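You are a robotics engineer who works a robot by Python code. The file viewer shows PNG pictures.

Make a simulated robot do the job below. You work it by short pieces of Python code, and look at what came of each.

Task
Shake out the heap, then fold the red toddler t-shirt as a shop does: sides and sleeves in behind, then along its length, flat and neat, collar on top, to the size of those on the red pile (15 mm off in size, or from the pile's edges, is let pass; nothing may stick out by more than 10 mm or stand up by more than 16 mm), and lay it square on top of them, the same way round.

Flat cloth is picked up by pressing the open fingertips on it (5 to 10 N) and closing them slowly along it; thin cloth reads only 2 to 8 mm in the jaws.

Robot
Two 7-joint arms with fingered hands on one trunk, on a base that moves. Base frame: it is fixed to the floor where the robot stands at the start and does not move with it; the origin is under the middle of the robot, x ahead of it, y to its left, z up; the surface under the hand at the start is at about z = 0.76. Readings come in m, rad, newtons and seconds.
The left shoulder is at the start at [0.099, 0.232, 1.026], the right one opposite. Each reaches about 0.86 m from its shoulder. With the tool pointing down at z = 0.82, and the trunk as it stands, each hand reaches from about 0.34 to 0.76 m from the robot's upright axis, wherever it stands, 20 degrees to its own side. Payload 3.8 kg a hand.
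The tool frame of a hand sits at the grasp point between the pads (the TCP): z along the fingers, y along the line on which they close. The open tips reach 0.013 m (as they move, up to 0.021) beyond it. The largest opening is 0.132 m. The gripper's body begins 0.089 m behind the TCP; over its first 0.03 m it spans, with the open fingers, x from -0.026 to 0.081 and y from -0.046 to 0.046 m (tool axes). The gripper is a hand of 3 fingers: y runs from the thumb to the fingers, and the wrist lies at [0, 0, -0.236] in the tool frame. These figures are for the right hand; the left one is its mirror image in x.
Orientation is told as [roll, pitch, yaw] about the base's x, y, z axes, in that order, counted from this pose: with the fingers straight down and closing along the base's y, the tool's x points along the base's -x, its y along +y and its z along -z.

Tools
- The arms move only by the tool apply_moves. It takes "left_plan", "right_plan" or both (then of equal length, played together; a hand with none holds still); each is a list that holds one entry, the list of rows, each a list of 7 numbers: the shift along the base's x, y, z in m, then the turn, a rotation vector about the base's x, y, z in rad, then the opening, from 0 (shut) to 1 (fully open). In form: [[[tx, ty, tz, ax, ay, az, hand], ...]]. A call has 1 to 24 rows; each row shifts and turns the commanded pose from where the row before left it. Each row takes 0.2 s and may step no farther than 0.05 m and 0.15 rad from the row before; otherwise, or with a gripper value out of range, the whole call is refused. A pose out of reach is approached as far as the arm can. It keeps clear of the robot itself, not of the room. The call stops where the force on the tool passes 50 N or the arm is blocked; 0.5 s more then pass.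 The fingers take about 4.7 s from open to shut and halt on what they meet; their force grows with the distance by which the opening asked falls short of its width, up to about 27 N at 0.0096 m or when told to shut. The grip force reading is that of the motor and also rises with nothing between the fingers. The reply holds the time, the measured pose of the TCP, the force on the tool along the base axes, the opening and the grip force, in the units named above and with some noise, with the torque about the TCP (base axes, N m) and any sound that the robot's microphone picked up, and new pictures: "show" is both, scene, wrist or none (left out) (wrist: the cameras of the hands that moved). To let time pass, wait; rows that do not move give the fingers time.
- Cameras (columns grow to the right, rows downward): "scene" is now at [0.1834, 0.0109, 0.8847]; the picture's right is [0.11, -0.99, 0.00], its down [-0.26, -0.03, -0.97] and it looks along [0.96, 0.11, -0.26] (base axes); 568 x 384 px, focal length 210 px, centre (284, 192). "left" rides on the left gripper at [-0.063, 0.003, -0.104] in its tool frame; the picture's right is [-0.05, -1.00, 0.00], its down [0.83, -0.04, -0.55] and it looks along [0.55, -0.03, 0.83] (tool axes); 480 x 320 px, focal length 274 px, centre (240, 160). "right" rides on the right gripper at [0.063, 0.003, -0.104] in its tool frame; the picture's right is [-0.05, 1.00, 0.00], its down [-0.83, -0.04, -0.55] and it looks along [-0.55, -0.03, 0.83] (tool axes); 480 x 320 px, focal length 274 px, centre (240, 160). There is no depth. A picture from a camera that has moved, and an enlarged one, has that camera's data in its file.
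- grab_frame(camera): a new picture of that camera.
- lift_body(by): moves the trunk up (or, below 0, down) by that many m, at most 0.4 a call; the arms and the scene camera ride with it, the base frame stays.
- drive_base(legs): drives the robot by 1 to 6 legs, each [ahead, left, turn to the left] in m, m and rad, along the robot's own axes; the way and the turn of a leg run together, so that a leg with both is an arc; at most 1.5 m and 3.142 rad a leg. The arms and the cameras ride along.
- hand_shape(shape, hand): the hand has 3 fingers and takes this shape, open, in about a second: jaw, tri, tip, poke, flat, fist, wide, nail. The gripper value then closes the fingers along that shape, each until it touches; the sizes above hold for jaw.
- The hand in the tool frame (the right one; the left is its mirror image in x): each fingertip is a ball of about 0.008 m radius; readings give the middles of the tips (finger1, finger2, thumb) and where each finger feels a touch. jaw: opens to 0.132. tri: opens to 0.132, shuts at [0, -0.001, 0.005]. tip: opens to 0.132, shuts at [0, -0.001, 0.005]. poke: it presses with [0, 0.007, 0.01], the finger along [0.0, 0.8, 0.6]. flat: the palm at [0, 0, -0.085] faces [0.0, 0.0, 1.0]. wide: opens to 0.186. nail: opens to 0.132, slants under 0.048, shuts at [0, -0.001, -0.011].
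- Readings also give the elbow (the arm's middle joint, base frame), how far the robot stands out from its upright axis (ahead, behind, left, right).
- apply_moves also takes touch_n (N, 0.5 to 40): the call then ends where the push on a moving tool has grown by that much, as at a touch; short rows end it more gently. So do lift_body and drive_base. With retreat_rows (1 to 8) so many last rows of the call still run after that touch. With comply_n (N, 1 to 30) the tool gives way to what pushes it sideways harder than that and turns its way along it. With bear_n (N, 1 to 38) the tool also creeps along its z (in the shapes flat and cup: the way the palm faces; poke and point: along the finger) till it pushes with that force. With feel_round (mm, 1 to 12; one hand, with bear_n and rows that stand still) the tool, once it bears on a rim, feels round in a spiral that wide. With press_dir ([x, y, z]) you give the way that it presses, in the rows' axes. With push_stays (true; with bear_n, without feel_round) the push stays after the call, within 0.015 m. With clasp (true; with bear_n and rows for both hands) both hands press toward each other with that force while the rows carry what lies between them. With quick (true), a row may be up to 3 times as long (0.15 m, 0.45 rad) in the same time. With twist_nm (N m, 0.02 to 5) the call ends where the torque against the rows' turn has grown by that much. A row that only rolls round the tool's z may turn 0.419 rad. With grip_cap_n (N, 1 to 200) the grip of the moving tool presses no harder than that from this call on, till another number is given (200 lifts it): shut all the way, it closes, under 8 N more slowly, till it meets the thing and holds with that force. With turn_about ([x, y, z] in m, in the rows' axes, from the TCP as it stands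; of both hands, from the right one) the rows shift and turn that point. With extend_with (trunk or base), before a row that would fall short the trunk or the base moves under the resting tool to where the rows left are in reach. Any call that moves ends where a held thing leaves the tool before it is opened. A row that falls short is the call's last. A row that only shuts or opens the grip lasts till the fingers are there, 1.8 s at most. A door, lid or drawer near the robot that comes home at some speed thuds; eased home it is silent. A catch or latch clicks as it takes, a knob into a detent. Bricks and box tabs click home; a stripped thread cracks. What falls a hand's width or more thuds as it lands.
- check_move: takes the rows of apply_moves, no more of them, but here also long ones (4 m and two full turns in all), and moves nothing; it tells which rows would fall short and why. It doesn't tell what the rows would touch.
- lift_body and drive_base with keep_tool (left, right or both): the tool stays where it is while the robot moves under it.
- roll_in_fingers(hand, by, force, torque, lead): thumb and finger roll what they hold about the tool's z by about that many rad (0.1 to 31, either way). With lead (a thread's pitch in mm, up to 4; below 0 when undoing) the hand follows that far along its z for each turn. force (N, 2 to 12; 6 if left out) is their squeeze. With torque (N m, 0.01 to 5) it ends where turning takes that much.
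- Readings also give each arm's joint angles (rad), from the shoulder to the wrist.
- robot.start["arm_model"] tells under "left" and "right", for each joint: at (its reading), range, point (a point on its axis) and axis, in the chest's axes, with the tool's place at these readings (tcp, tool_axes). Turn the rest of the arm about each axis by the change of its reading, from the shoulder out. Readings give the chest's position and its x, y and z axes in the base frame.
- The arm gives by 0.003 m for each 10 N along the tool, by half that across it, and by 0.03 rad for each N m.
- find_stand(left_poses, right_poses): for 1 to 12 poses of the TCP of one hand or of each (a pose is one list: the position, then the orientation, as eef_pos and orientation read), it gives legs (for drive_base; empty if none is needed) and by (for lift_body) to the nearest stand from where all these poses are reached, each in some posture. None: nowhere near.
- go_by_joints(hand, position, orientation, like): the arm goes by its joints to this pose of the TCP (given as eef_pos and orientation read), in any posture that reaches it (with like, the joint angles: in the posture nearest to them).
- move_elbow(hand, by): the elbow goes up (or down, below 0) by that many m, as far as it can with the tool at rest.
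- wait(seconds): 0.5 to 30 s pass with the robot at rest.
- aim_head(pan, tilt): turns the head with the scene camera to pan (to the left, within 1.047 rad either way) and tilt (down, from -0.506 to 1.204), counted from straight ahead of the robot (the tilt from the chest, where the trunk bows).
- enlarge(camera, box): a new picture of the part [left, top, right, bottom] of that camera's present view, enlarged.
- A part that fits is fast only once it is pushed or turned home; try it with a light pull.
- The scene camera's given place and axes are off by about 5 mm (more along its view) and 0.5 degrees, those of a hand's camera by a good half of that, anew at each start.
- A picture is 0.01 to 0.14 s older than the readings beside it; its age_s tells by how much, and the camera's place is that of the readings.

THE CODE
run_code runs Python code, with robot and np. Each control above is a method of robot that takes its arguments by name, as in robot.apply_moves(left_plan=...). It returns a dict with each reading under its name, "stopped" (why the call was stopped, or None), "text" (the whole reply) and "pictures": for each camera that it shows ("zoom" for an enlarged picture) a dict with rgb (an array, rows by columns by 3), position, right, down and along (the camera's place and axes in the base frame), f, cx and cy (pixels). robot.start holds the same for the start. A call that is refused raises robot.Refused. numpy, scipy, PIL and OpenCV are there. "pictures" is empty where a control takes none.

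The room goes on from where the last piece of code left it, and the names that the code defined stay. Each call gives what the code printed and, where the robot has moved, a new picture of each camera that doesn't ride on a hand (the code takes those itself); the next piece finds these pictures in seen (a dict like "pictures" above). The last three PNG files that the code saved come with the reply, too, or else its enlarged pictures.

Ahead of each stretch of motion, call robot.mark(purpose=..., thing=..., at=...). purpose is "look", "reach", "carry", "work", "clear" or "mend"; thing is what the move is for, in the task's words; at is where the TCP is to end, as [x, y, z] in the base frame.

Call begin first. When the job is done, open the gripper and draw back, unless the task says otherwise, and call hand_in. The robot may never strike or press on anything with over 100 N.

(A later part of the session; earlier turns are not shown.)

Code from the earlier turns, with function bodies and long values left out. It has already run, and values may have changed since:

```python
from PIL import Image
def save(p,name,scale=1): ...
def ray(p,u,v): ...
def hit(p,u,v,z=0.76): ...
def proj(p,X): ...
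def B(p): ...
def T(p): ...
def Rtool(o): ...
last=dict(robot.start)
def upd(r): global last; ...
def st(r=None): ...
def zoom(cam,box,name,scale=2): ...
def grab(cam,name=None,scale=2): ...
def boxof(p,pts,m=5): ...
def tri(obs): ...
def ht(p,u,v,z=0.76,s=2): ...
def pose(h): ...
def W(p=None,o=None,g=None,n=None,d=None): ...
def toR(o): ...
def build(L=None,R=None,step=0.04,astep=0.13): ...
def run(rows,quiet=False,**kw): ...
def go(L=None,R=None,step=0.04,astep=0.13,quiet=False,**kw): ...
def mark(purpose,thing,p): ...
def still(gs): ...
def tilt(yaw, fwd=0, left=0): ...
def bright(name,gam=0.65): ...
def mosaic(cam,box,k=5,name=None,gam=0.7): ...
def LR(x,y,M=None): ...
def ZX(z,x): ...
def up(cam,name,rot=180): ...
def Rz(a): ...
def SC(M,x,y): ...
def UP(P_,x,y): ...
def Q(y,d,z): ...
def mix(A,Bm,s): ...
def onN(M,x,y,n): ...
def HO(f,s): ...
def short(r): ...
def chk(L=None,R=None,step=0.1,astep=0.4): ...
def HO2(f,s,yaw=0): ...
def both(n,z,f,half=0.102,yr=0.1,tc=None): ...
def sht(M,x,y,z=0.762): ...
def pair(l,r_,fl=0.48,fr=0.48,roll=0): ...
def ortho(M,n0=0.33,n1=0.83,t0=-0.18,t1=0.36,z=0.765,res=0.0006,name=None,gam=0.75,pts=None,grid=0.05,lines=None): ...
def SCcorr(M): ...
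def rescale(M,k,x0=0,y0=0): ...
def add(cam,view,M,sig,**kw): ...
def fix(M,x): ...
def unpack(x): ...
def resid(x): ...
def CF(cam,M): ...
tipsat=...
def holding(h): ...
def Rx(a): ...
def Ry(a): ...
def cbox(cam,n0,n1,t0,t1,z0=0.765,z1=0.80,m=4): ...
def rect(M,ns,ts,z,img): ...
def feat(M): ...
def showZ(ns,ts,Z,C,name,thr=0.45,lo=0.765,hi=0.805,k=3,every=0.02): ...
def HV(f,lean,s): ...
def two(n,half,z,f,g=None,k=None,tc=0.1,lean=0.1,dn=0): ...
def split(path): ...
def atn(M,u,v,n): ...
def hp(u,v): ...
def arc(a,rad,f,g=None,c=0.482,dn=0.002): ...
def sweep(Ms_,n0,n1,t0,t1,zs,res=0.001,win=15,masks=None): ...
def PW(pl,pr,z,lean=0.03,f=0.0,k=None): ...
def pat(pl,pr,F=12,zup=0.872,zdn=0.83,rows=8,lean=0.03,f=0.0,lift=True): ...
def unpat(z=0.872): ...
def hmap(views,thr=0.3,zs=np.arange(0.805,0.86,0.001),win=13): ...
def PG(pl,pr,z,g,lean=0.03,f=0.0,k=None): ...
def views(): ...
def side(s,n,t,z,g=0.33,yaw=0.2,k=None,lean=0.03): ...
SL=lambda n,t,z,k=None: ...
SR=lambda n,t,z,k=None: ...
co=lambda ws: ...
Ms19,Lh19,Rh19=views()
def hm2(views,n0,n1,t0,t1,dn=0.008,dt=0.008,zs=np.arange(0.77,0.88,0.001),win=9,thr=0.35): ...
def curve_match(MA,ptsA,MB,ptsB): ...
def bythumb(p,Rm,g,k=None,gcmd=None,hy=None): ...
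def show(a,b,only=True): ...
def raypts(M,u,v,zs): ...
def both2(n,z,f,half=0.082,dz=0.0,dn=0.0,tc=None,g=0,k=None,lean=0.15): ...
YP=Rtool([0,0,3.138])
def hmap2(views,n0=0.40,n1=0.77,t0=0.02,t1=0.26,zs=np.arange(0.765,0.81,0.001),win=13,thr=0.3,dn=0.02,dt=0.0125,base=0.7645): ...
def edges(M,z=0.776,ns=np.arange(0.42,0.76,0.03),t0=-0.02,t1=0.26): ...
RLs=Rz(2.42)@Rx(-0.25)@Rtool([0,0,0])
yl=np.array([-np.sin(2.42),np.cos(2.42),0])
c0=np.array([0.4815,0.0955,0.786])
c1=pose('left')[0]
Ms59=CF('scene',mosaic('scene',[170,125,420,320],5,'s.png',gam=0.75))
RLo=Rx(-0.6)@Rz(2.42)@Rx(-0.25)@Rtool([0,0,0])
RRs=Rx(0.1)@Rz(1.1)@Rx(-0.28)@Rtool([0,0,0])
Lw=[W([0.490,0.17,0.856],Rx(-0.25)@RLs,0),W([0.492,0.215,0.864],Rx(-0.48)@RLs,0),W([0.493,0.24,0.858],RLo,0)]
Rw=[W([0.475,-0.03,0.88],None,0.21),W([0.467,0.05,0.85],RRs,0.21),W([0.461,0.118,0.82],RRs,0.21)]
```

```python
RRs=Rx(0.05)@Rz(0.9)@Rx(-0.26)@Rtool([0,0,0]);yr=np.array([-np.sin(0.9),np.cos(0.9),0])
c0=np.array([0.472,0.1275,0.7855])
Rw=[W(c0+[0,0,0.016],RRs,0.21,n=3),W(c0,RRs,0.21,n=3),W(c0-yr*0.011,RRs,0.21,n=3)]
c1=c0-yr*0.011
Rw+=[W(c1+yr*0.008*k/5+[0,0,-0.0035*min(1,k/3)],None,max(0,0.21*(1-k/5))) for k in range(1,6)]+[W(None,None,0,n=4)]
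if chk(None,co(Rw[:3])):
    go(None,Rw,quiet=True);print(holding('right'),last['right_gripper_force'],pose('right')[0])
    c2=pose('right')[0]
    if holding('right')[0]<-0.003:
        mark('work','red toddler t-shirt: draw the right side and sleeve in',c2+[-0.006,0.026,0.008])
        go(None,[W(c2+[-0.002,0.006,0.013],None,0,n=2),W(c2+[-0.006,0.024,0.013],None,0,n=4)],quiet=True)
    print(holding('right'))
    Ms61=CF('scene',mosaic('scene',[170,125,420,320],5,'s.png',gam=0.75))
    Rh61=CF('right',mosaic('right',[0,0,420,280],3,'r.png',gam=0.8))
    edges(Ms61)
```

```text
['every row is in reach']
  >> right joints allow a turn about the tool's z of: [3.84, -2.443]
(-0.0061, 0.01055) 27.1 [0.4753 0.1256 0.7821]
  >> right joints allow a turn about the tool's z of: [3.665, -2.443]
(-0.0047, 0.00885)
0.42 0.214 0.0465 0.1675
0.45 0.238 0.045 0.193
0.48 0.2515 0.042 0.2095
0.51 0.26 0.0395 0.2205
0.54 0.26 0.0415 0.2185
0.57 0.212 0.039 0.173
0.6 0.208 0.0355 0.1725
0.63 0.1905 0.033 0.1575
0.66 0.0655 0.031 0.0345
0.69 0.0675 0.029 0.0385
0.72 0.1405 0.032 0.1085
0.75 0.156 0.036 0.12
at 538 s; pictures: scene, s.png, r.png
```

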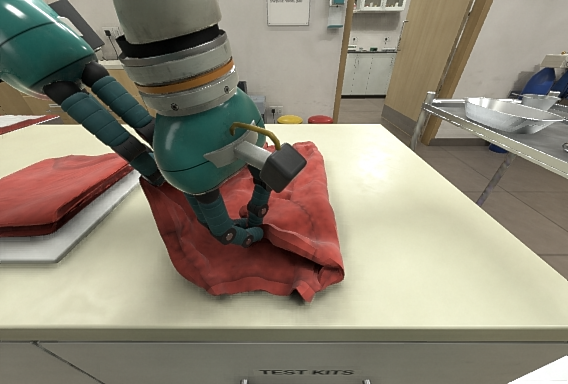

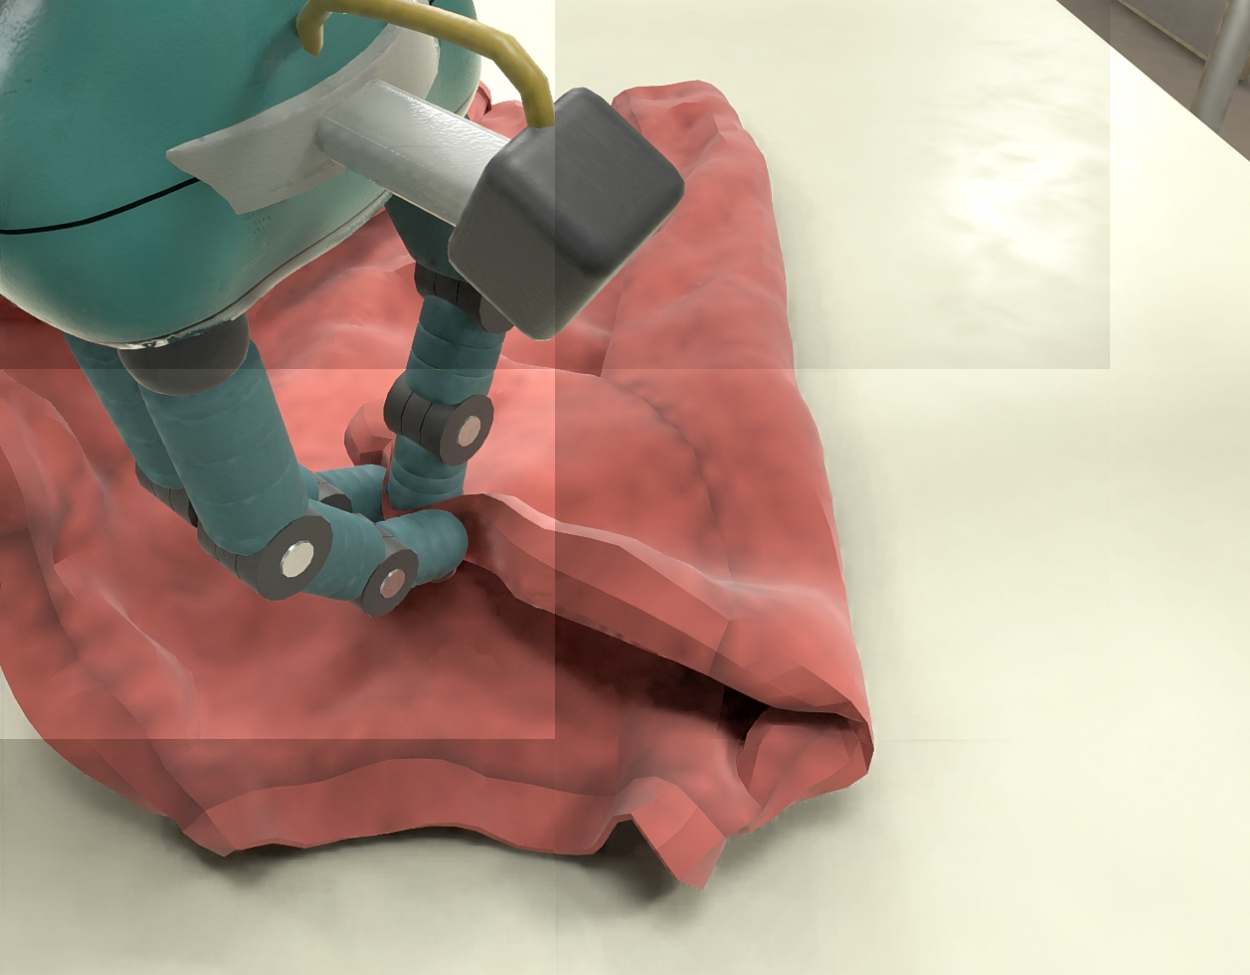

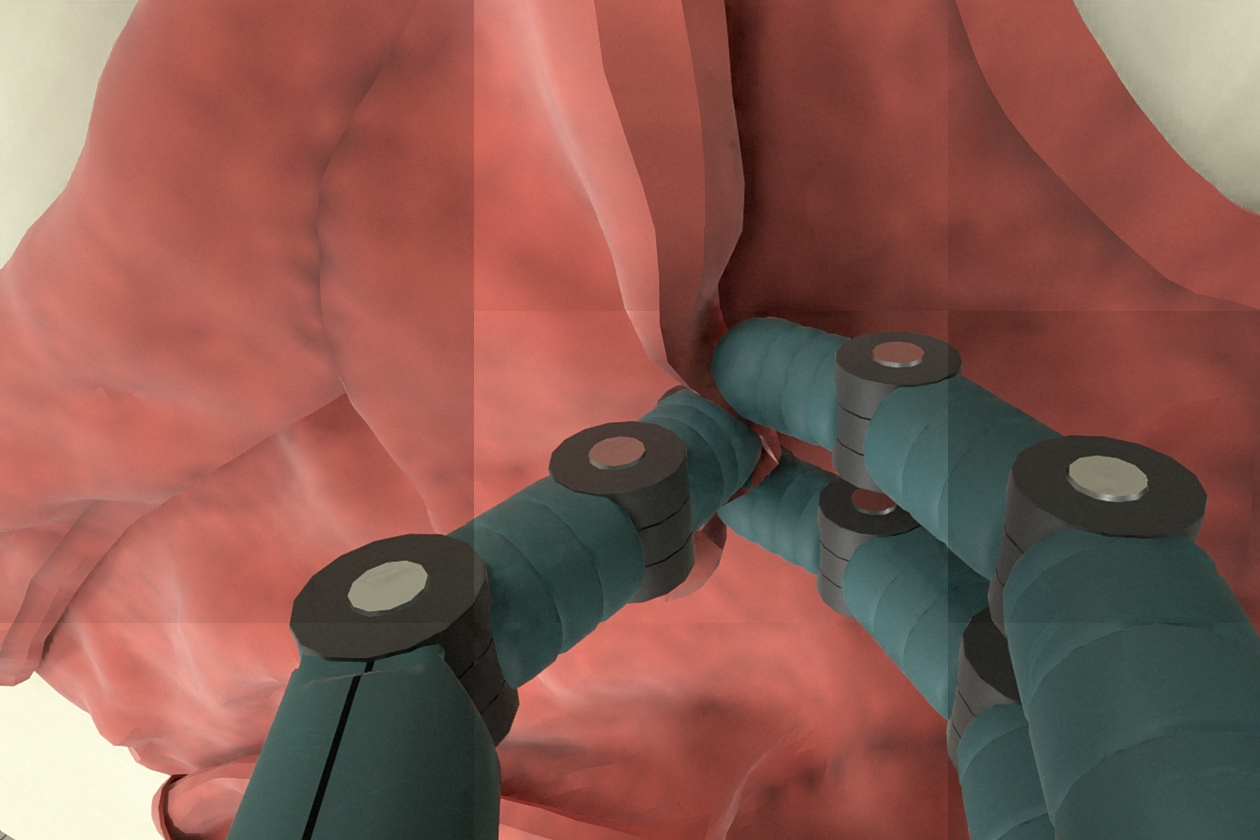

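```python
c3=pose('right')[0]
Rw=[W(c3+[0,0.002,-0.010],None,0,n=2),W(c3+yr*0.013+[0,0.002,-0.008],Rz(0.9)@Rx(-0.15)@Rtool([0,0,0]),0.17,n=4),W(c3+yr*0.022+[0,0.002,-0.002],Rz(0.9)@Rx(-0.03)@Rtool([0,0,0]),0.17,n=2),W(c3+yr*0.018+[0,0,0.04],None,0.2,n=2),W([0.49,0.05,0.88],Rtool([0,0,1.3]),0.5),W([0.56,-0.10,0.95],ZX([0.05,0,-1],[0,-1,0]),0.9)]
Lw=[W(None,None,0) for _ in range(5)]+[W([0.492,0.20,0.864],Rx(-0.42)@RLs,0)]
Lw2=[W([0.491,0.155,0.850],Rx(-0.2)@RLs,0),W([0.490,0.12,0.822],RLs,0),W([0.490,0.102,0.803],RLs,0)]
if chk(co(Lw+Lw2),co(Rw+[W(),W(),W()]),step=0.06):
    mark('clear','red toddler t-shirt: let the right sleeve go',[0.56,-0.10,0.95])
    go(Lw,Rw,step=0.03,quiet=True)
    Msa=CF('scene',mosaic('scene',[170,125,420,320],4,'s0.png',gam=0.75))
    mark('work','red toddler t-shirt: fold the left side and sleeve in',[0.49,0.095,0.79])
    go(Lw2,None,step=0.014);print(holding('left'))
    Ms62=CF('scene',mosaic('scene',[170,125,420,320],5,'s.png',gam=0.75))
    Rh62=CF('right',mosaic('right',[40,40,460,290],3,'r.png',gam=0.8))
    edges(Ms62)
```

```text
['every row is in reach']
  >> left joints allow a turn about the tool's z of: [5.76, -0.349] | right joints allow a turn about the tool's z of: [4.887, -0.873]
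  >> left joints allow a turn about the tool's z of: [5.76, -0.873]
left T [0.4899 0.1032 0.8034] rpyT [-0.25  0.    2.42] F [ 0.4 -0.   0.3] w 0.0078 gf 27.2 q [ 2.31  0.41 -1.99  1.92 -1.52  1.07  2.74]
right T [ 0.5598 -0.0999  0.9503] rpyT [-0.049  0.002  1.578] F [ 0.9  0.8 -0.2] w 0.1182 gf 0.0 q [ 1.71  1.27 -1.05  2.02  1.67 -1.65 -1.99]
stopped None t 544.7
(-0.0041, 0.01015)
0.42 0.205 0.048 0.157
0.45 0.209 0.0455 0.1635
0.48 0.2075 0.0425 0.165
0.51 0.207 0.0415 0.1655
0.54 0.208 0.0755 0.1325
0.57 0.2075 0.0705 0.137
0.6 0.2045 0.0655 0.139
0.63 0.206 0.06 0.146
0.66 0.204 0.0545 0.1495
0.69 0.202 0.07 0.132
0.72 0.111 0.0925 0.0185
0.75
at 545 s; pictures: scene, s0.png, s.png, r.png
```

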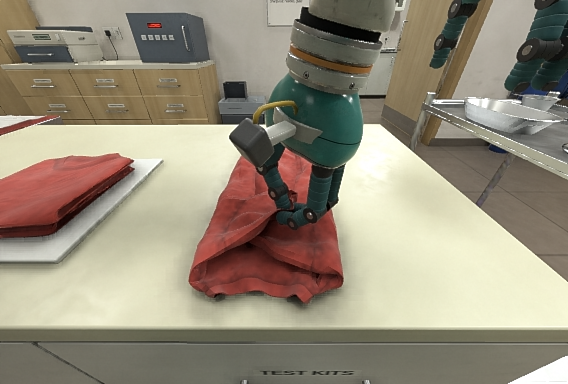

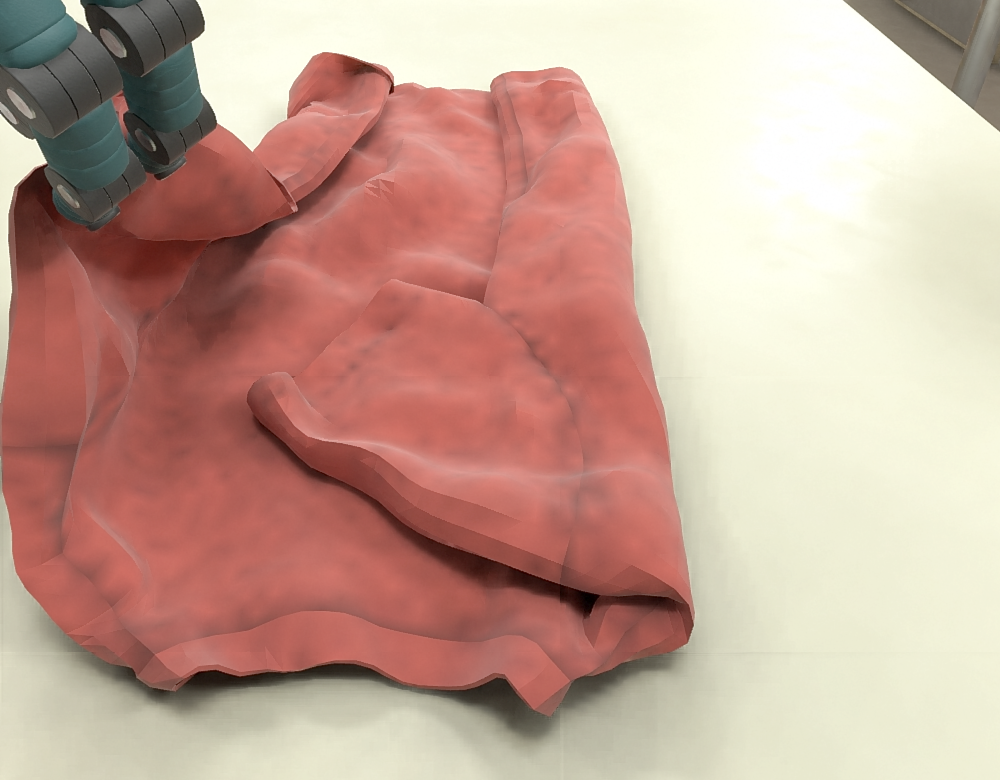

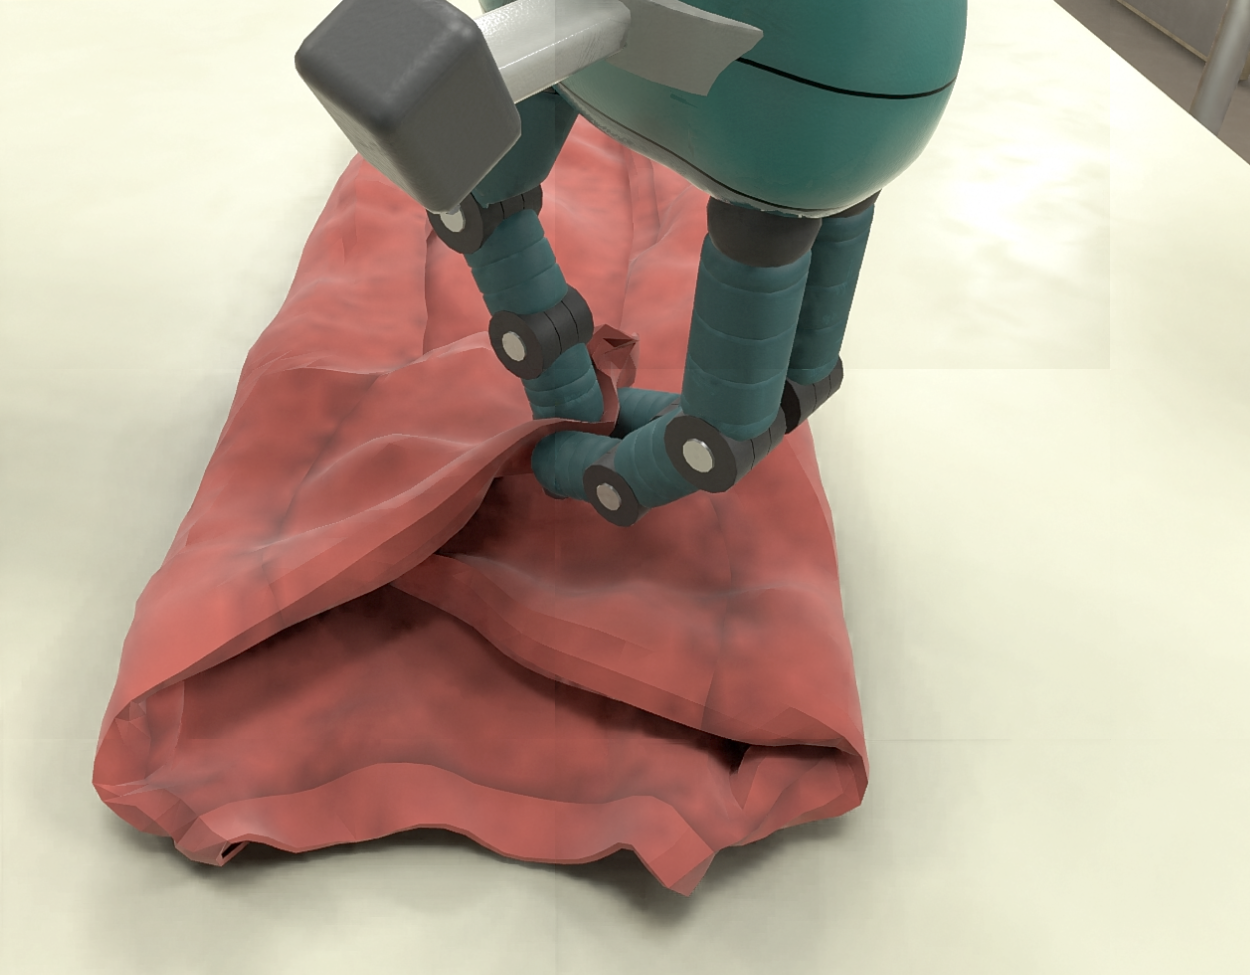

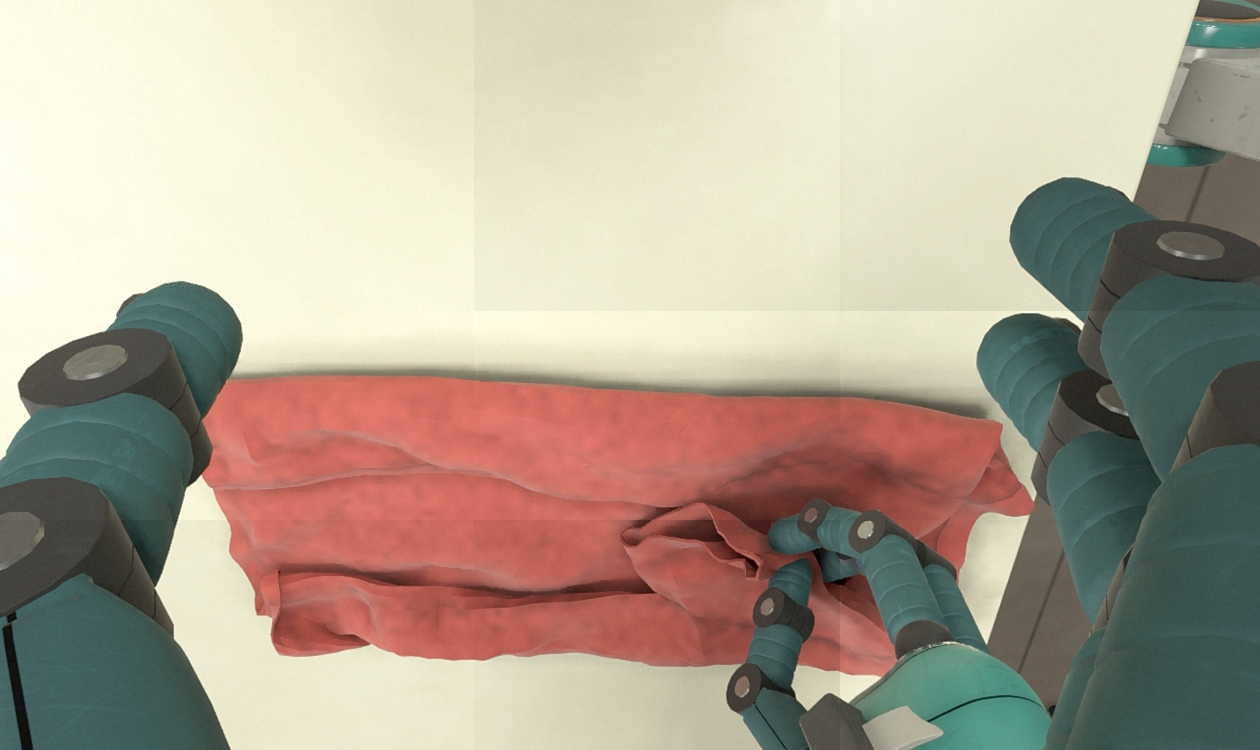

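```python
go([W([0.488,0.088,0.800],RLs,0,n=3),W([0.486,0.079,0.791],RLs,0,n=3)],None,quiet=True);print(holding('left'))
Ms63=CF('scene',mosaic('scene',[170,125,420,320],5,'s.png',gam=0.75))
Rh63=CF('right',mosaic('right',[80,140,420,290],4,'r.png',gam=0.8))
edges(Ms63);print();edges(Rh63,z=0.774)
```

```text
>> left joints allow a turn about the tool's z of: [5.76, -0.175]
(-0.0041, 0.01015)
0.42 0.194 0.0425 0.1515
0.45 0.1945 0.039 0.1555
0.48 0.1965 0.072 0.1245
0.51 0.1945 0.069 0.1255
0.54 0.1965 0.038 0.1585
0.57 0.197 0.035 0.162
0.6 0.1955 0.0315 0.164
0.63 0.1965 0.0305 0.166
0.66 0.196 0.046 0.15
0.69 0.1975 0.138 0.0595
0.72 0.199 0.1315 0.0675
0.75 0.2005 0.128 0.0725

0.42 0.0915 0.043 0.0485
0.45 0.178 0.038 0.14
0.48 0.1835 0.036 0.1475
0.51 0.207 0.0365 0.1705
0.54 0.211 0.037 0.174
0.57 0.2065 0.0335 0.173
0.6 0.2035 0.0305 0.173
0.63 0.207 0.0275 0.1795
0.66 0.2075 0.0265 0.181
0.69 0.21 0.0265 0.1835
0.72 0.208 0.029 0.179
0.75 0.214 0.048 0.166
at 547 s; pictures: scene, s.png, r.png
```

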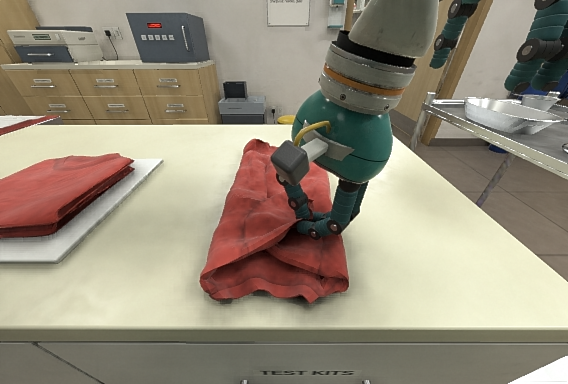

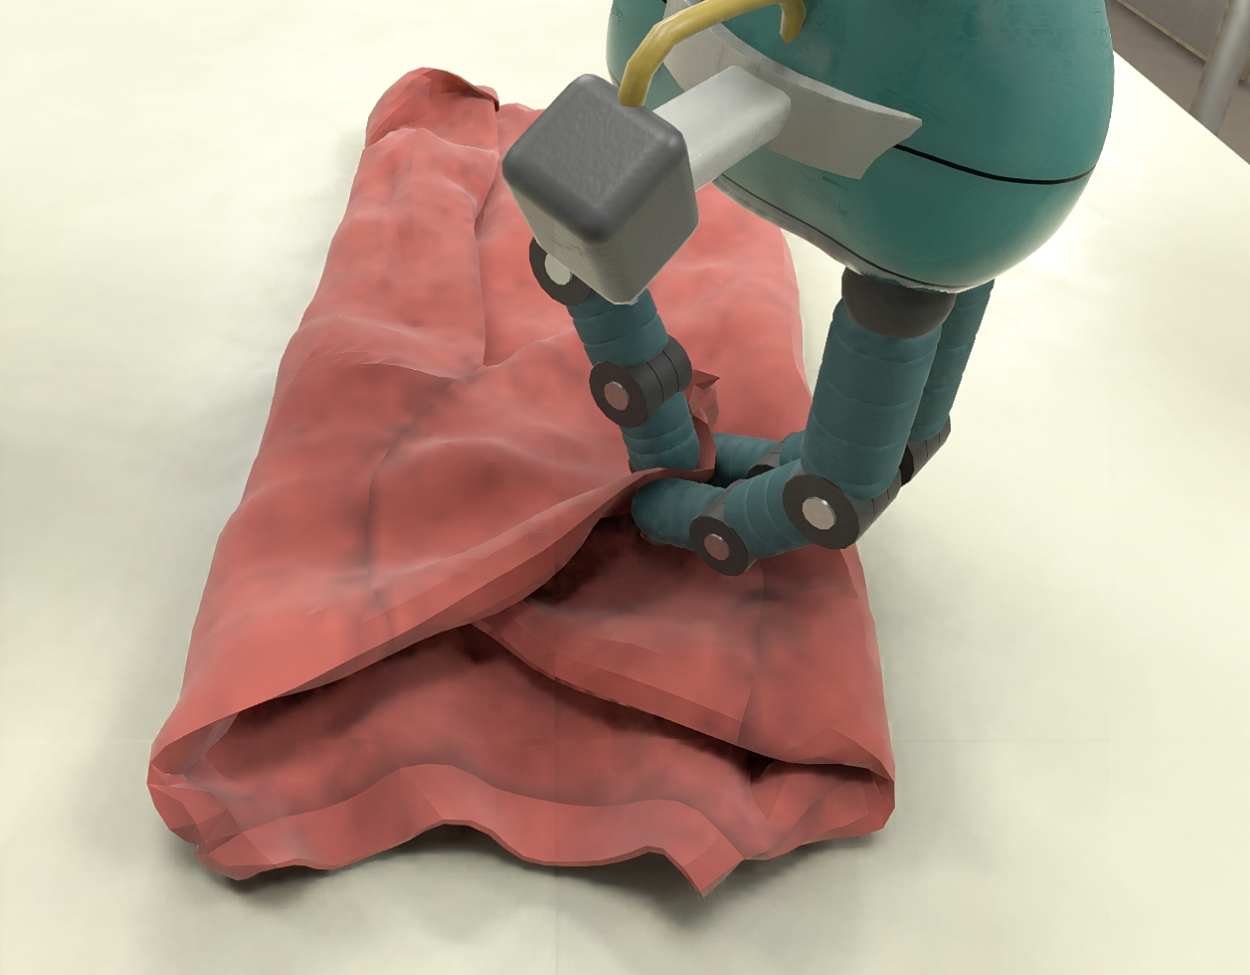

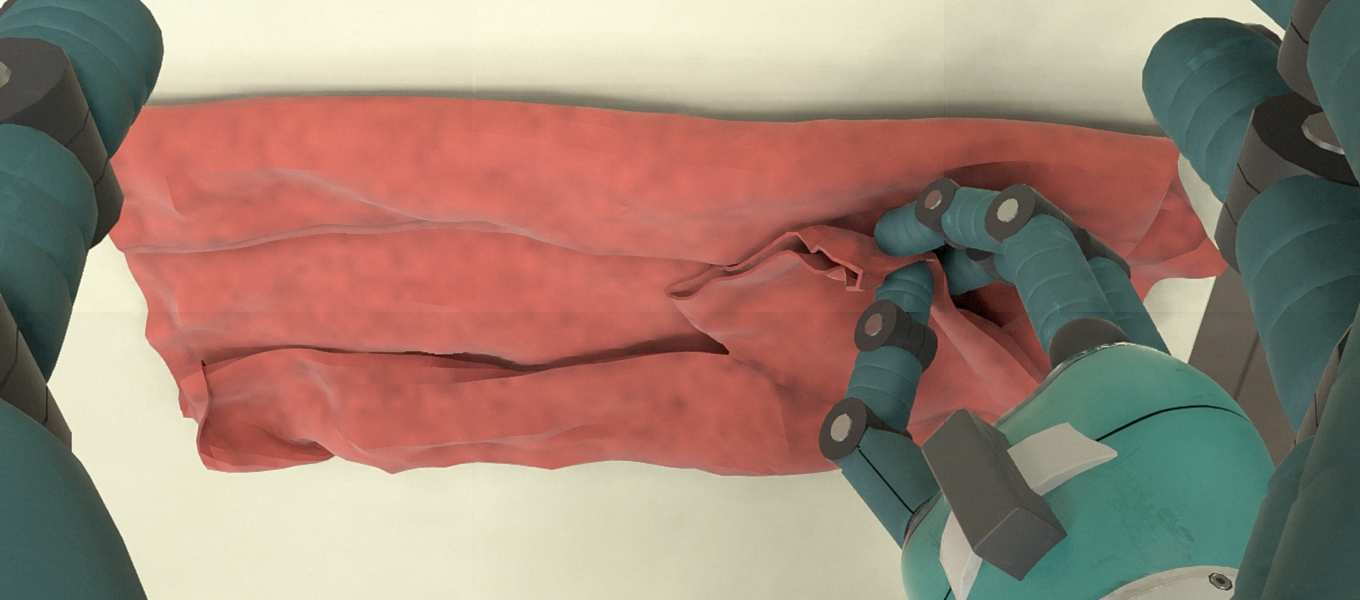

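```python
c3=pose('left')[0]
Lw=[W(c3+[0,0,-0.004],None,0,n=1),W(c3+yl*0.013+[0,0,-0.003],Rz(2.42)@Rx(-0.15)@Rtool([0,0,0]),0.17,n=4),W(c3+yl*0.028+[0,0,0.002],Rz(2.42)@Rx(0.0)@Rtool([0,0,0]),0.17,n=3),W(c3+yl*0.024+[0,0,0.045],None,0.21,n=2),W([0.60,0.12,0.87],Rtool([0,0,2.75]),0.21),W([0.69,0.148,0.835],Rx(0.2)@YP,0.21)]
if chk(co(Lw),step=0.05):
    mark('clear','red toddler t-shirt: let the left sleeve go',[0.47,0.06,0.835])
    go(Lw[:4],None,step=0.03,quiet=True)
    mark('reach','red toddler t-shirt: left hem flap',[0.69,0.148,0.79])
    go(Lw[4:],None,step=0.03)
    Ms64=CF('scene',mosaic('scene',[170,125,420,320],5,'s.png',gam=0.75))
    Lh64=CF('left',mosaic('left',[60,0,400,280],4,'l.png',gam=0.8))
    Rh64=CF('right',mosaic('right',[80,140,420,290],4,'r.png',gam=0.8))
    edges(Ms64);print([q.round(4) for q in tipsat('left',0)])
```

```text
['every row is in reach']
  >> left joints allow a turn about the tool's z of: [5.585, -1.571]
  >> left joints allow a turn about the tool's z of: [5.411, -0.524]
left T [0.6905 0.1475 0.8348] rpyT [-0.195 -0.005  3.136] F [-0.   0.1  0.6] w 0.0273 gf 0.0 q [ 2.13  0.42 -1.95  1.   -1.16  1.32  2.48]
right T [ 0.5599 -0.0998  0.9503] rpyT [-0.049  0.002  1.578] F [ 0.3  0.9 -0.4] w 0.1182 gf 0.0 q [ 1.71  1.27 -1.05  2.02  1.67 -1.65 -1.99]
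stopped None t 551.5
0.42 0.197 0.0415 0.1555
0.45 0.1975 0.038 0.1595
0.48 0.198 0.0375 0.1605
0.51 0.1985 0.0385 0.16
0.54 0.201 0.038 0.163
0.57 0.201 0.0345 0.1665
0.6 0.2005 0.0315 0.169
0.63 0.2025 0.0305 0.172
0.66 0.2015 0.031 0.1705
0.69 0.198 0.0315 0.1665
0.72 0.1995 0.0335 0.166
0.75 0.201 0.0355 0.1655
[array([0.6781, 0.1273, 0.8257]), array([0.7024, 0.1269, 0.825 ]), array([0.6912, 0.1711, 0.8356])]
at 551 s; pictures: scene, s.png, l.png, r.png
```

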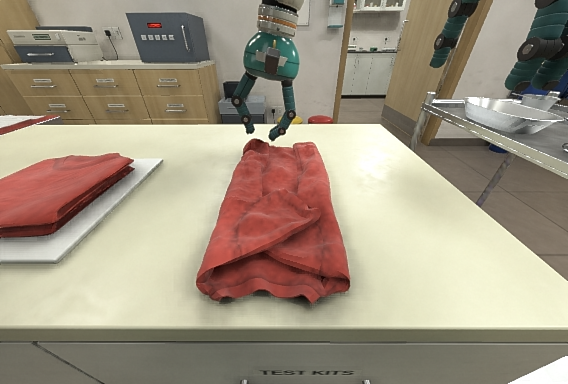

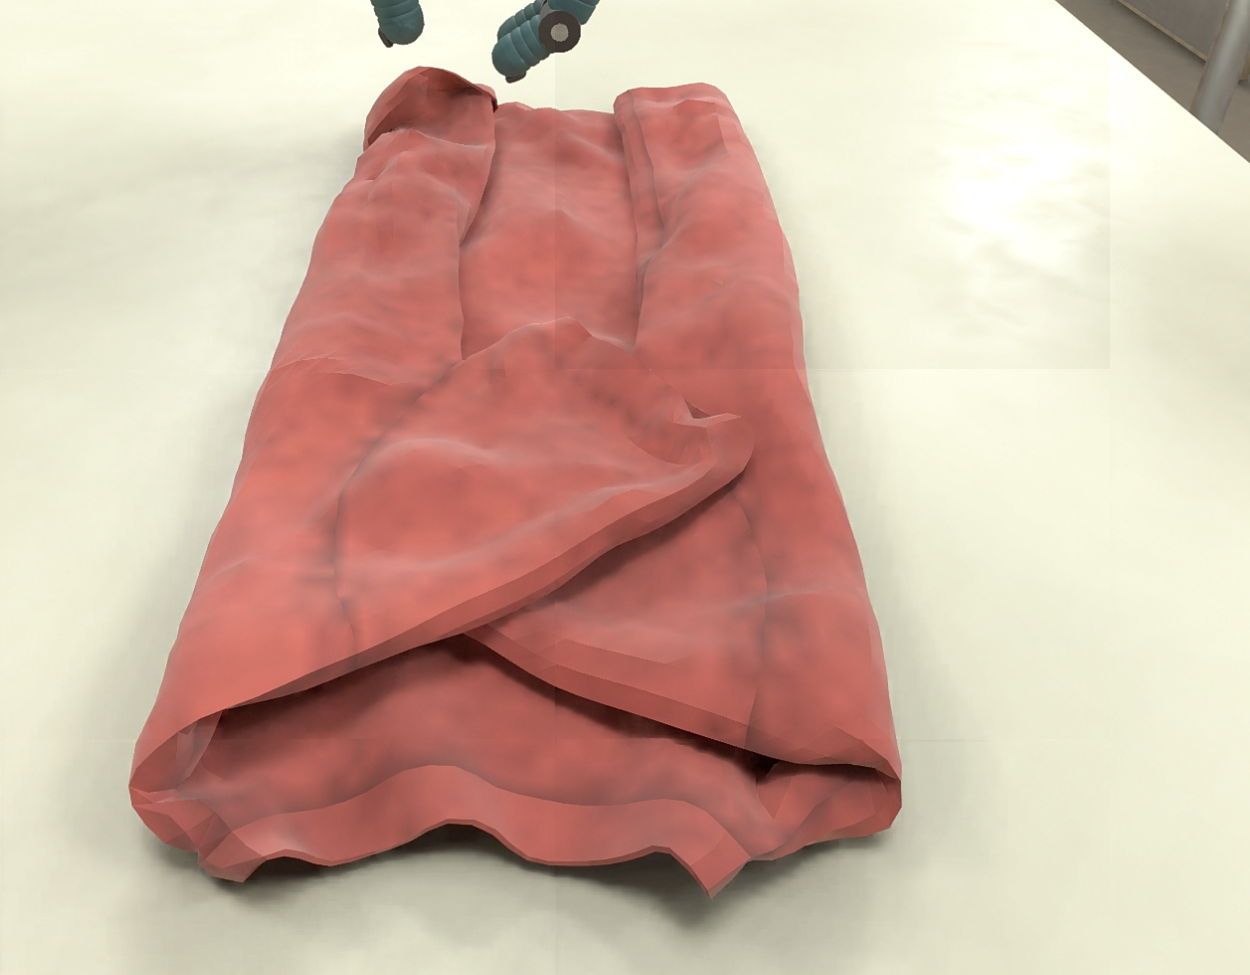

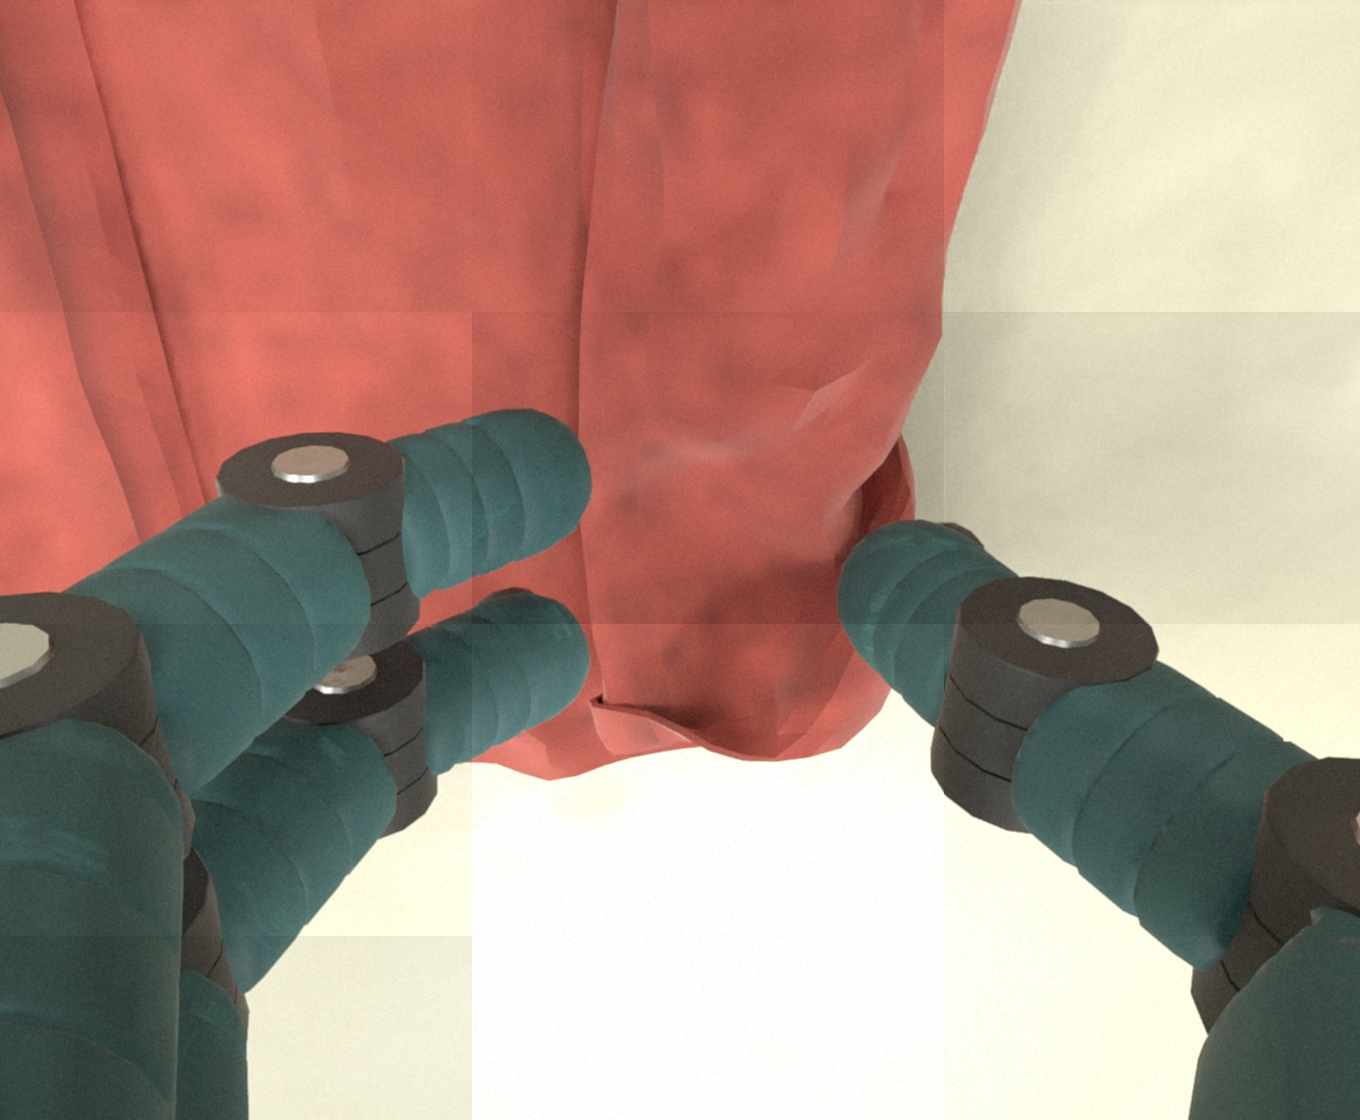

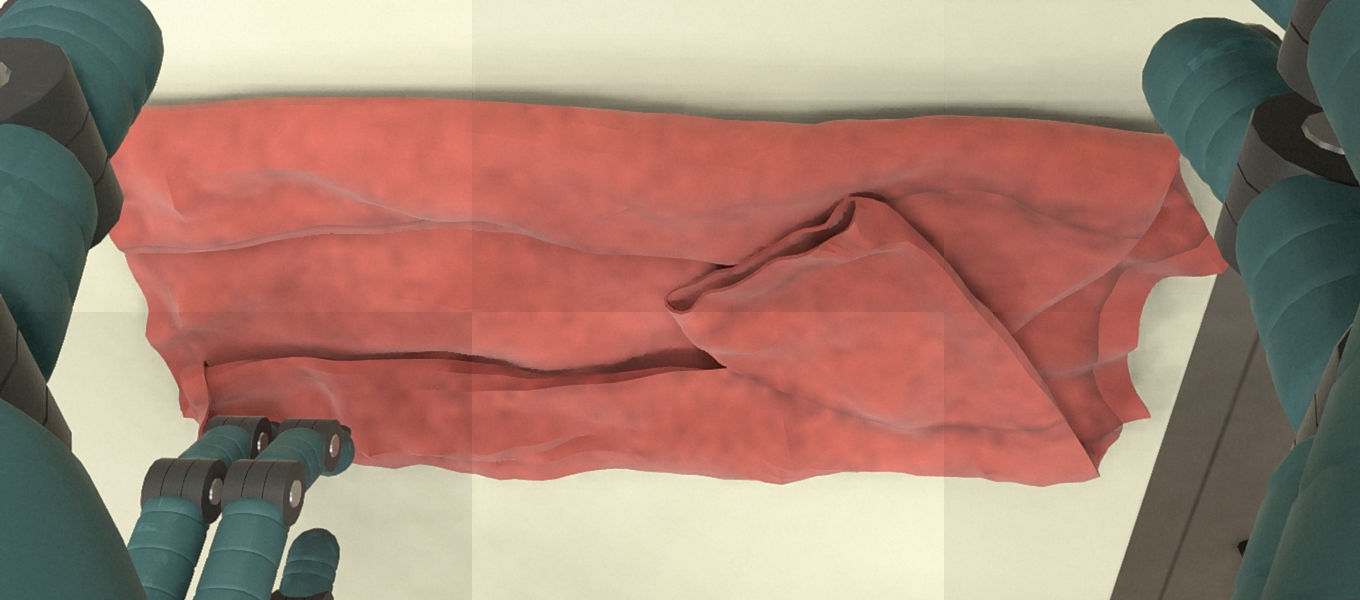

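```python
H_,C_=hmap([Ms19,Lh19,Rh19])
Image.fromarray(((Ms19['rgb']/255.)**0.8*255).astype(np.uint8)).save('s.png')
Image.fromarray(((Lh19['rgb'][100:560,700:1160]/255.)**0.7*255).astype(np.uint8)).resize((920,920),Image.LANCZOS).save('l.png')
print('turn-up top',tri([(Ms64,425,68),(Lh64,790,760)]),'seam corner',tri([(Ms64,496,100),(Lh64,594,705),(Rh64,204,363)]),'outer',tri([(Ms64,365,135),(Lh64,908,470)]))
ortho(Lh64,0.63,0.77,0.09,0.23,0.782,0.0002,pts=tipsat('left',0),grid=0.02,name='o1.png');None
```

```text
0.560 0.548 0.535 0.523 0.510 0.498 0.485 0.473 0.460 0.448 0.435 0.423 0.410 0.398
0.645      .     .     .     .     .     .    20    20    19     .     .    24     .     .
0.633      .    17     .     .    23     .    22    21    21    21    21     9    20     .
0.620      .    17    18    18    23    18    18    22    21    21    21    19    20    19
0.608      .    31    18    18    18    18    18    20    21    22    20    19    23     .
0.595      .     .    24    18    19    19    21    23    23    23    22     .     .     .
0.583      .    27    24    21    21    21    22    23    24    24    24    25     .     .
0.570      5     .    26    23    24    25     .    24    26    26    25    25    42     .
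0.558      .    30    27    25    26    29     .    39    25    25    25    26    26    25
0.545      .    31    27    26    28     .    34    33     .    24    26    27    27    26
0.533      .    31     .    25     .    35    36    37     .    25    25    28    28    26
0.520      .     .    23     .     .    36    36    37     .    25    23    26    26    25
0.508      .     .    21    21     .     .     .    30     .     .     .    26    26    22
0.495      .     .    21    21     .    28    29    28    28    29    22    24    25    22
0.483      .    20    20     .     .    28    28    28    29    28    25    25    25     .
0.470      .    22     .     .     .     .     .     .     8     5     .     .     .     .
turn-up top (array([0.746 , 0.1721, 0.7961]), array([0.0027, 0.0027])) seam corner (array([0.7413, 0.1401, 0.7827]), array([0.0032, 0.0027, 0.0006])) outer (array([0.6982, 0.1916, 0.7848]), array([0.0036, 0.0036]))
at 551 s; pictures: s.png, l.png, o1.png
```

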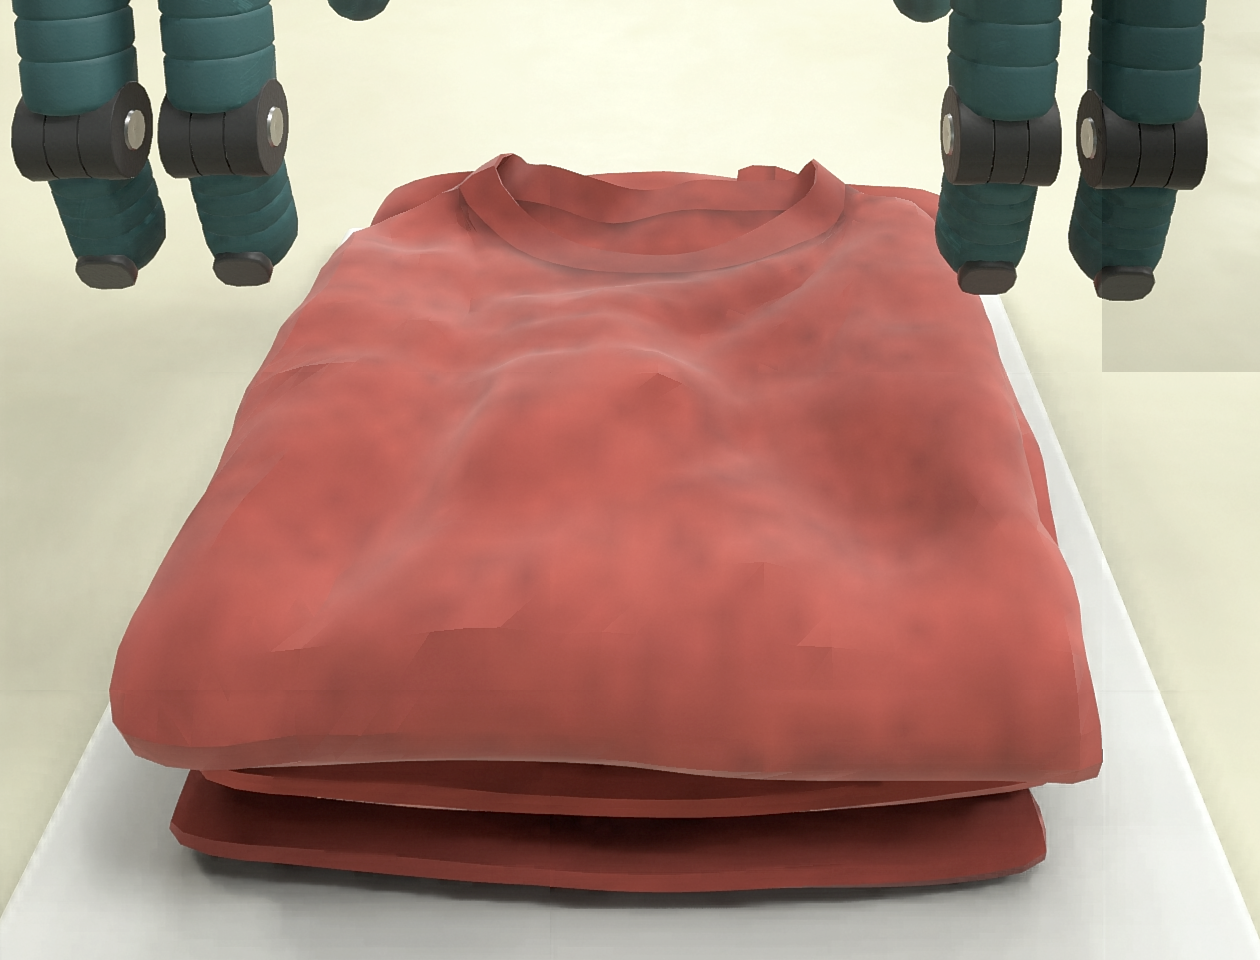

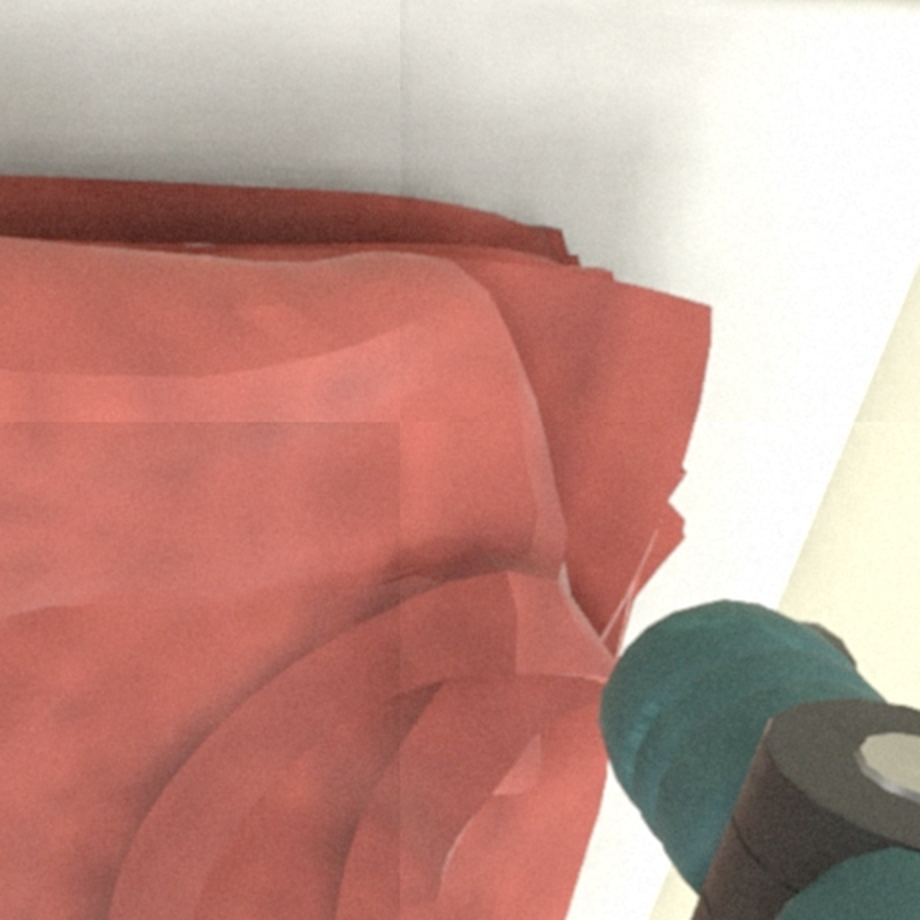

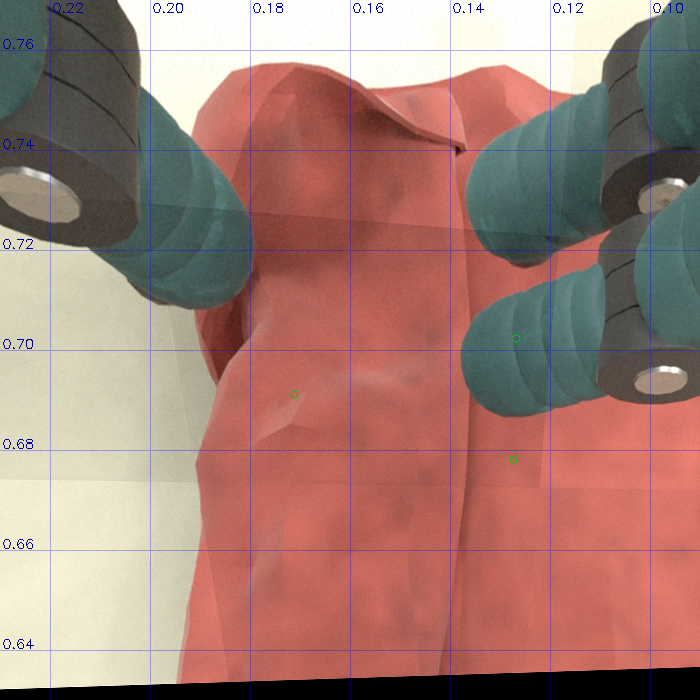

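```python
RLf=Rx(0.26)@Rtool([0,0,3.08]);yl=np.array([-np.sin(3.08),np.cos(3.08),0])
c0=np.array([0.668,0.1485,0.7845])
Lw=[W(c0+[0.003,0,0.02],RLf,0.21,n=3),W(c0,RLf,0.21,n=3),W(c0-yl*0.010,RLf,0.21,n=3)]
c1=c0-yl*0.010
Lw+=[W(c1+yl*0.008*k/5+[0,0,-0.0035*min(1,k/3)],None,max(0,0.21*(1-k/5))) for k in range(1,6)]+[W(None,None,0,n=4)]
if chk(co(Lw[:3])):
    mark('work','red toddler t-shirt: draw the left side in at the hem',[0.668,0.128,0.788])
    go(Lw,None,quiet=True);print(holding('left'),last['left_gripper_force'],pose('left')[0])
    c2=pose('left')[0]
    if holding('left')[0]<-0.003:
        go([W(c2+[0.001,-0.006,0.012],None,0,n=2),W(c2+[0.003,-0.020,0.009],None,0,n=3)],None,quiet=True)
    print(holding('left'))
    Ms65=CF('scene',mosaic('scene',[170,125,420,320],5,'s.png',gam=0.75))
    Lh65=CF('left',mosaic('left',[60,0,400,280],3,'l.png',gam=0.8))
    edges(Ms65)
```

```text
['every row is in reach']
  >> left joints allow a turn about the tool's z of: [5.585, -0.524]
(-0.0051, 0.01135) 26.4 [0.6675 0.151  0.7807]
  >> left joints allow a turn about the tool's z of: [5.411, -0.524]
(-0.0051, 0.01135)
0.42 0.1975 0.042 0.1555
0.45 0.1985 0.039 0.1595
0.48 0.198 0.038 0.16
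0.51 0.197 0.037 0.16
0.54 0.196 0.037 0.159
0.57 0.1935 0.0355 0.158
0.6 0.187 0.034 0.153
0.63 0.185 0.0345 0.1505
0.66 0.1795 0.036 0.1435
0.69 0.1855 0.0375 0.148
0.72 0.1965 0.0405 0.156
0.75 0.2025 0.043 0.1595
at 557 s; pictures: scene, s.png, l.png
```

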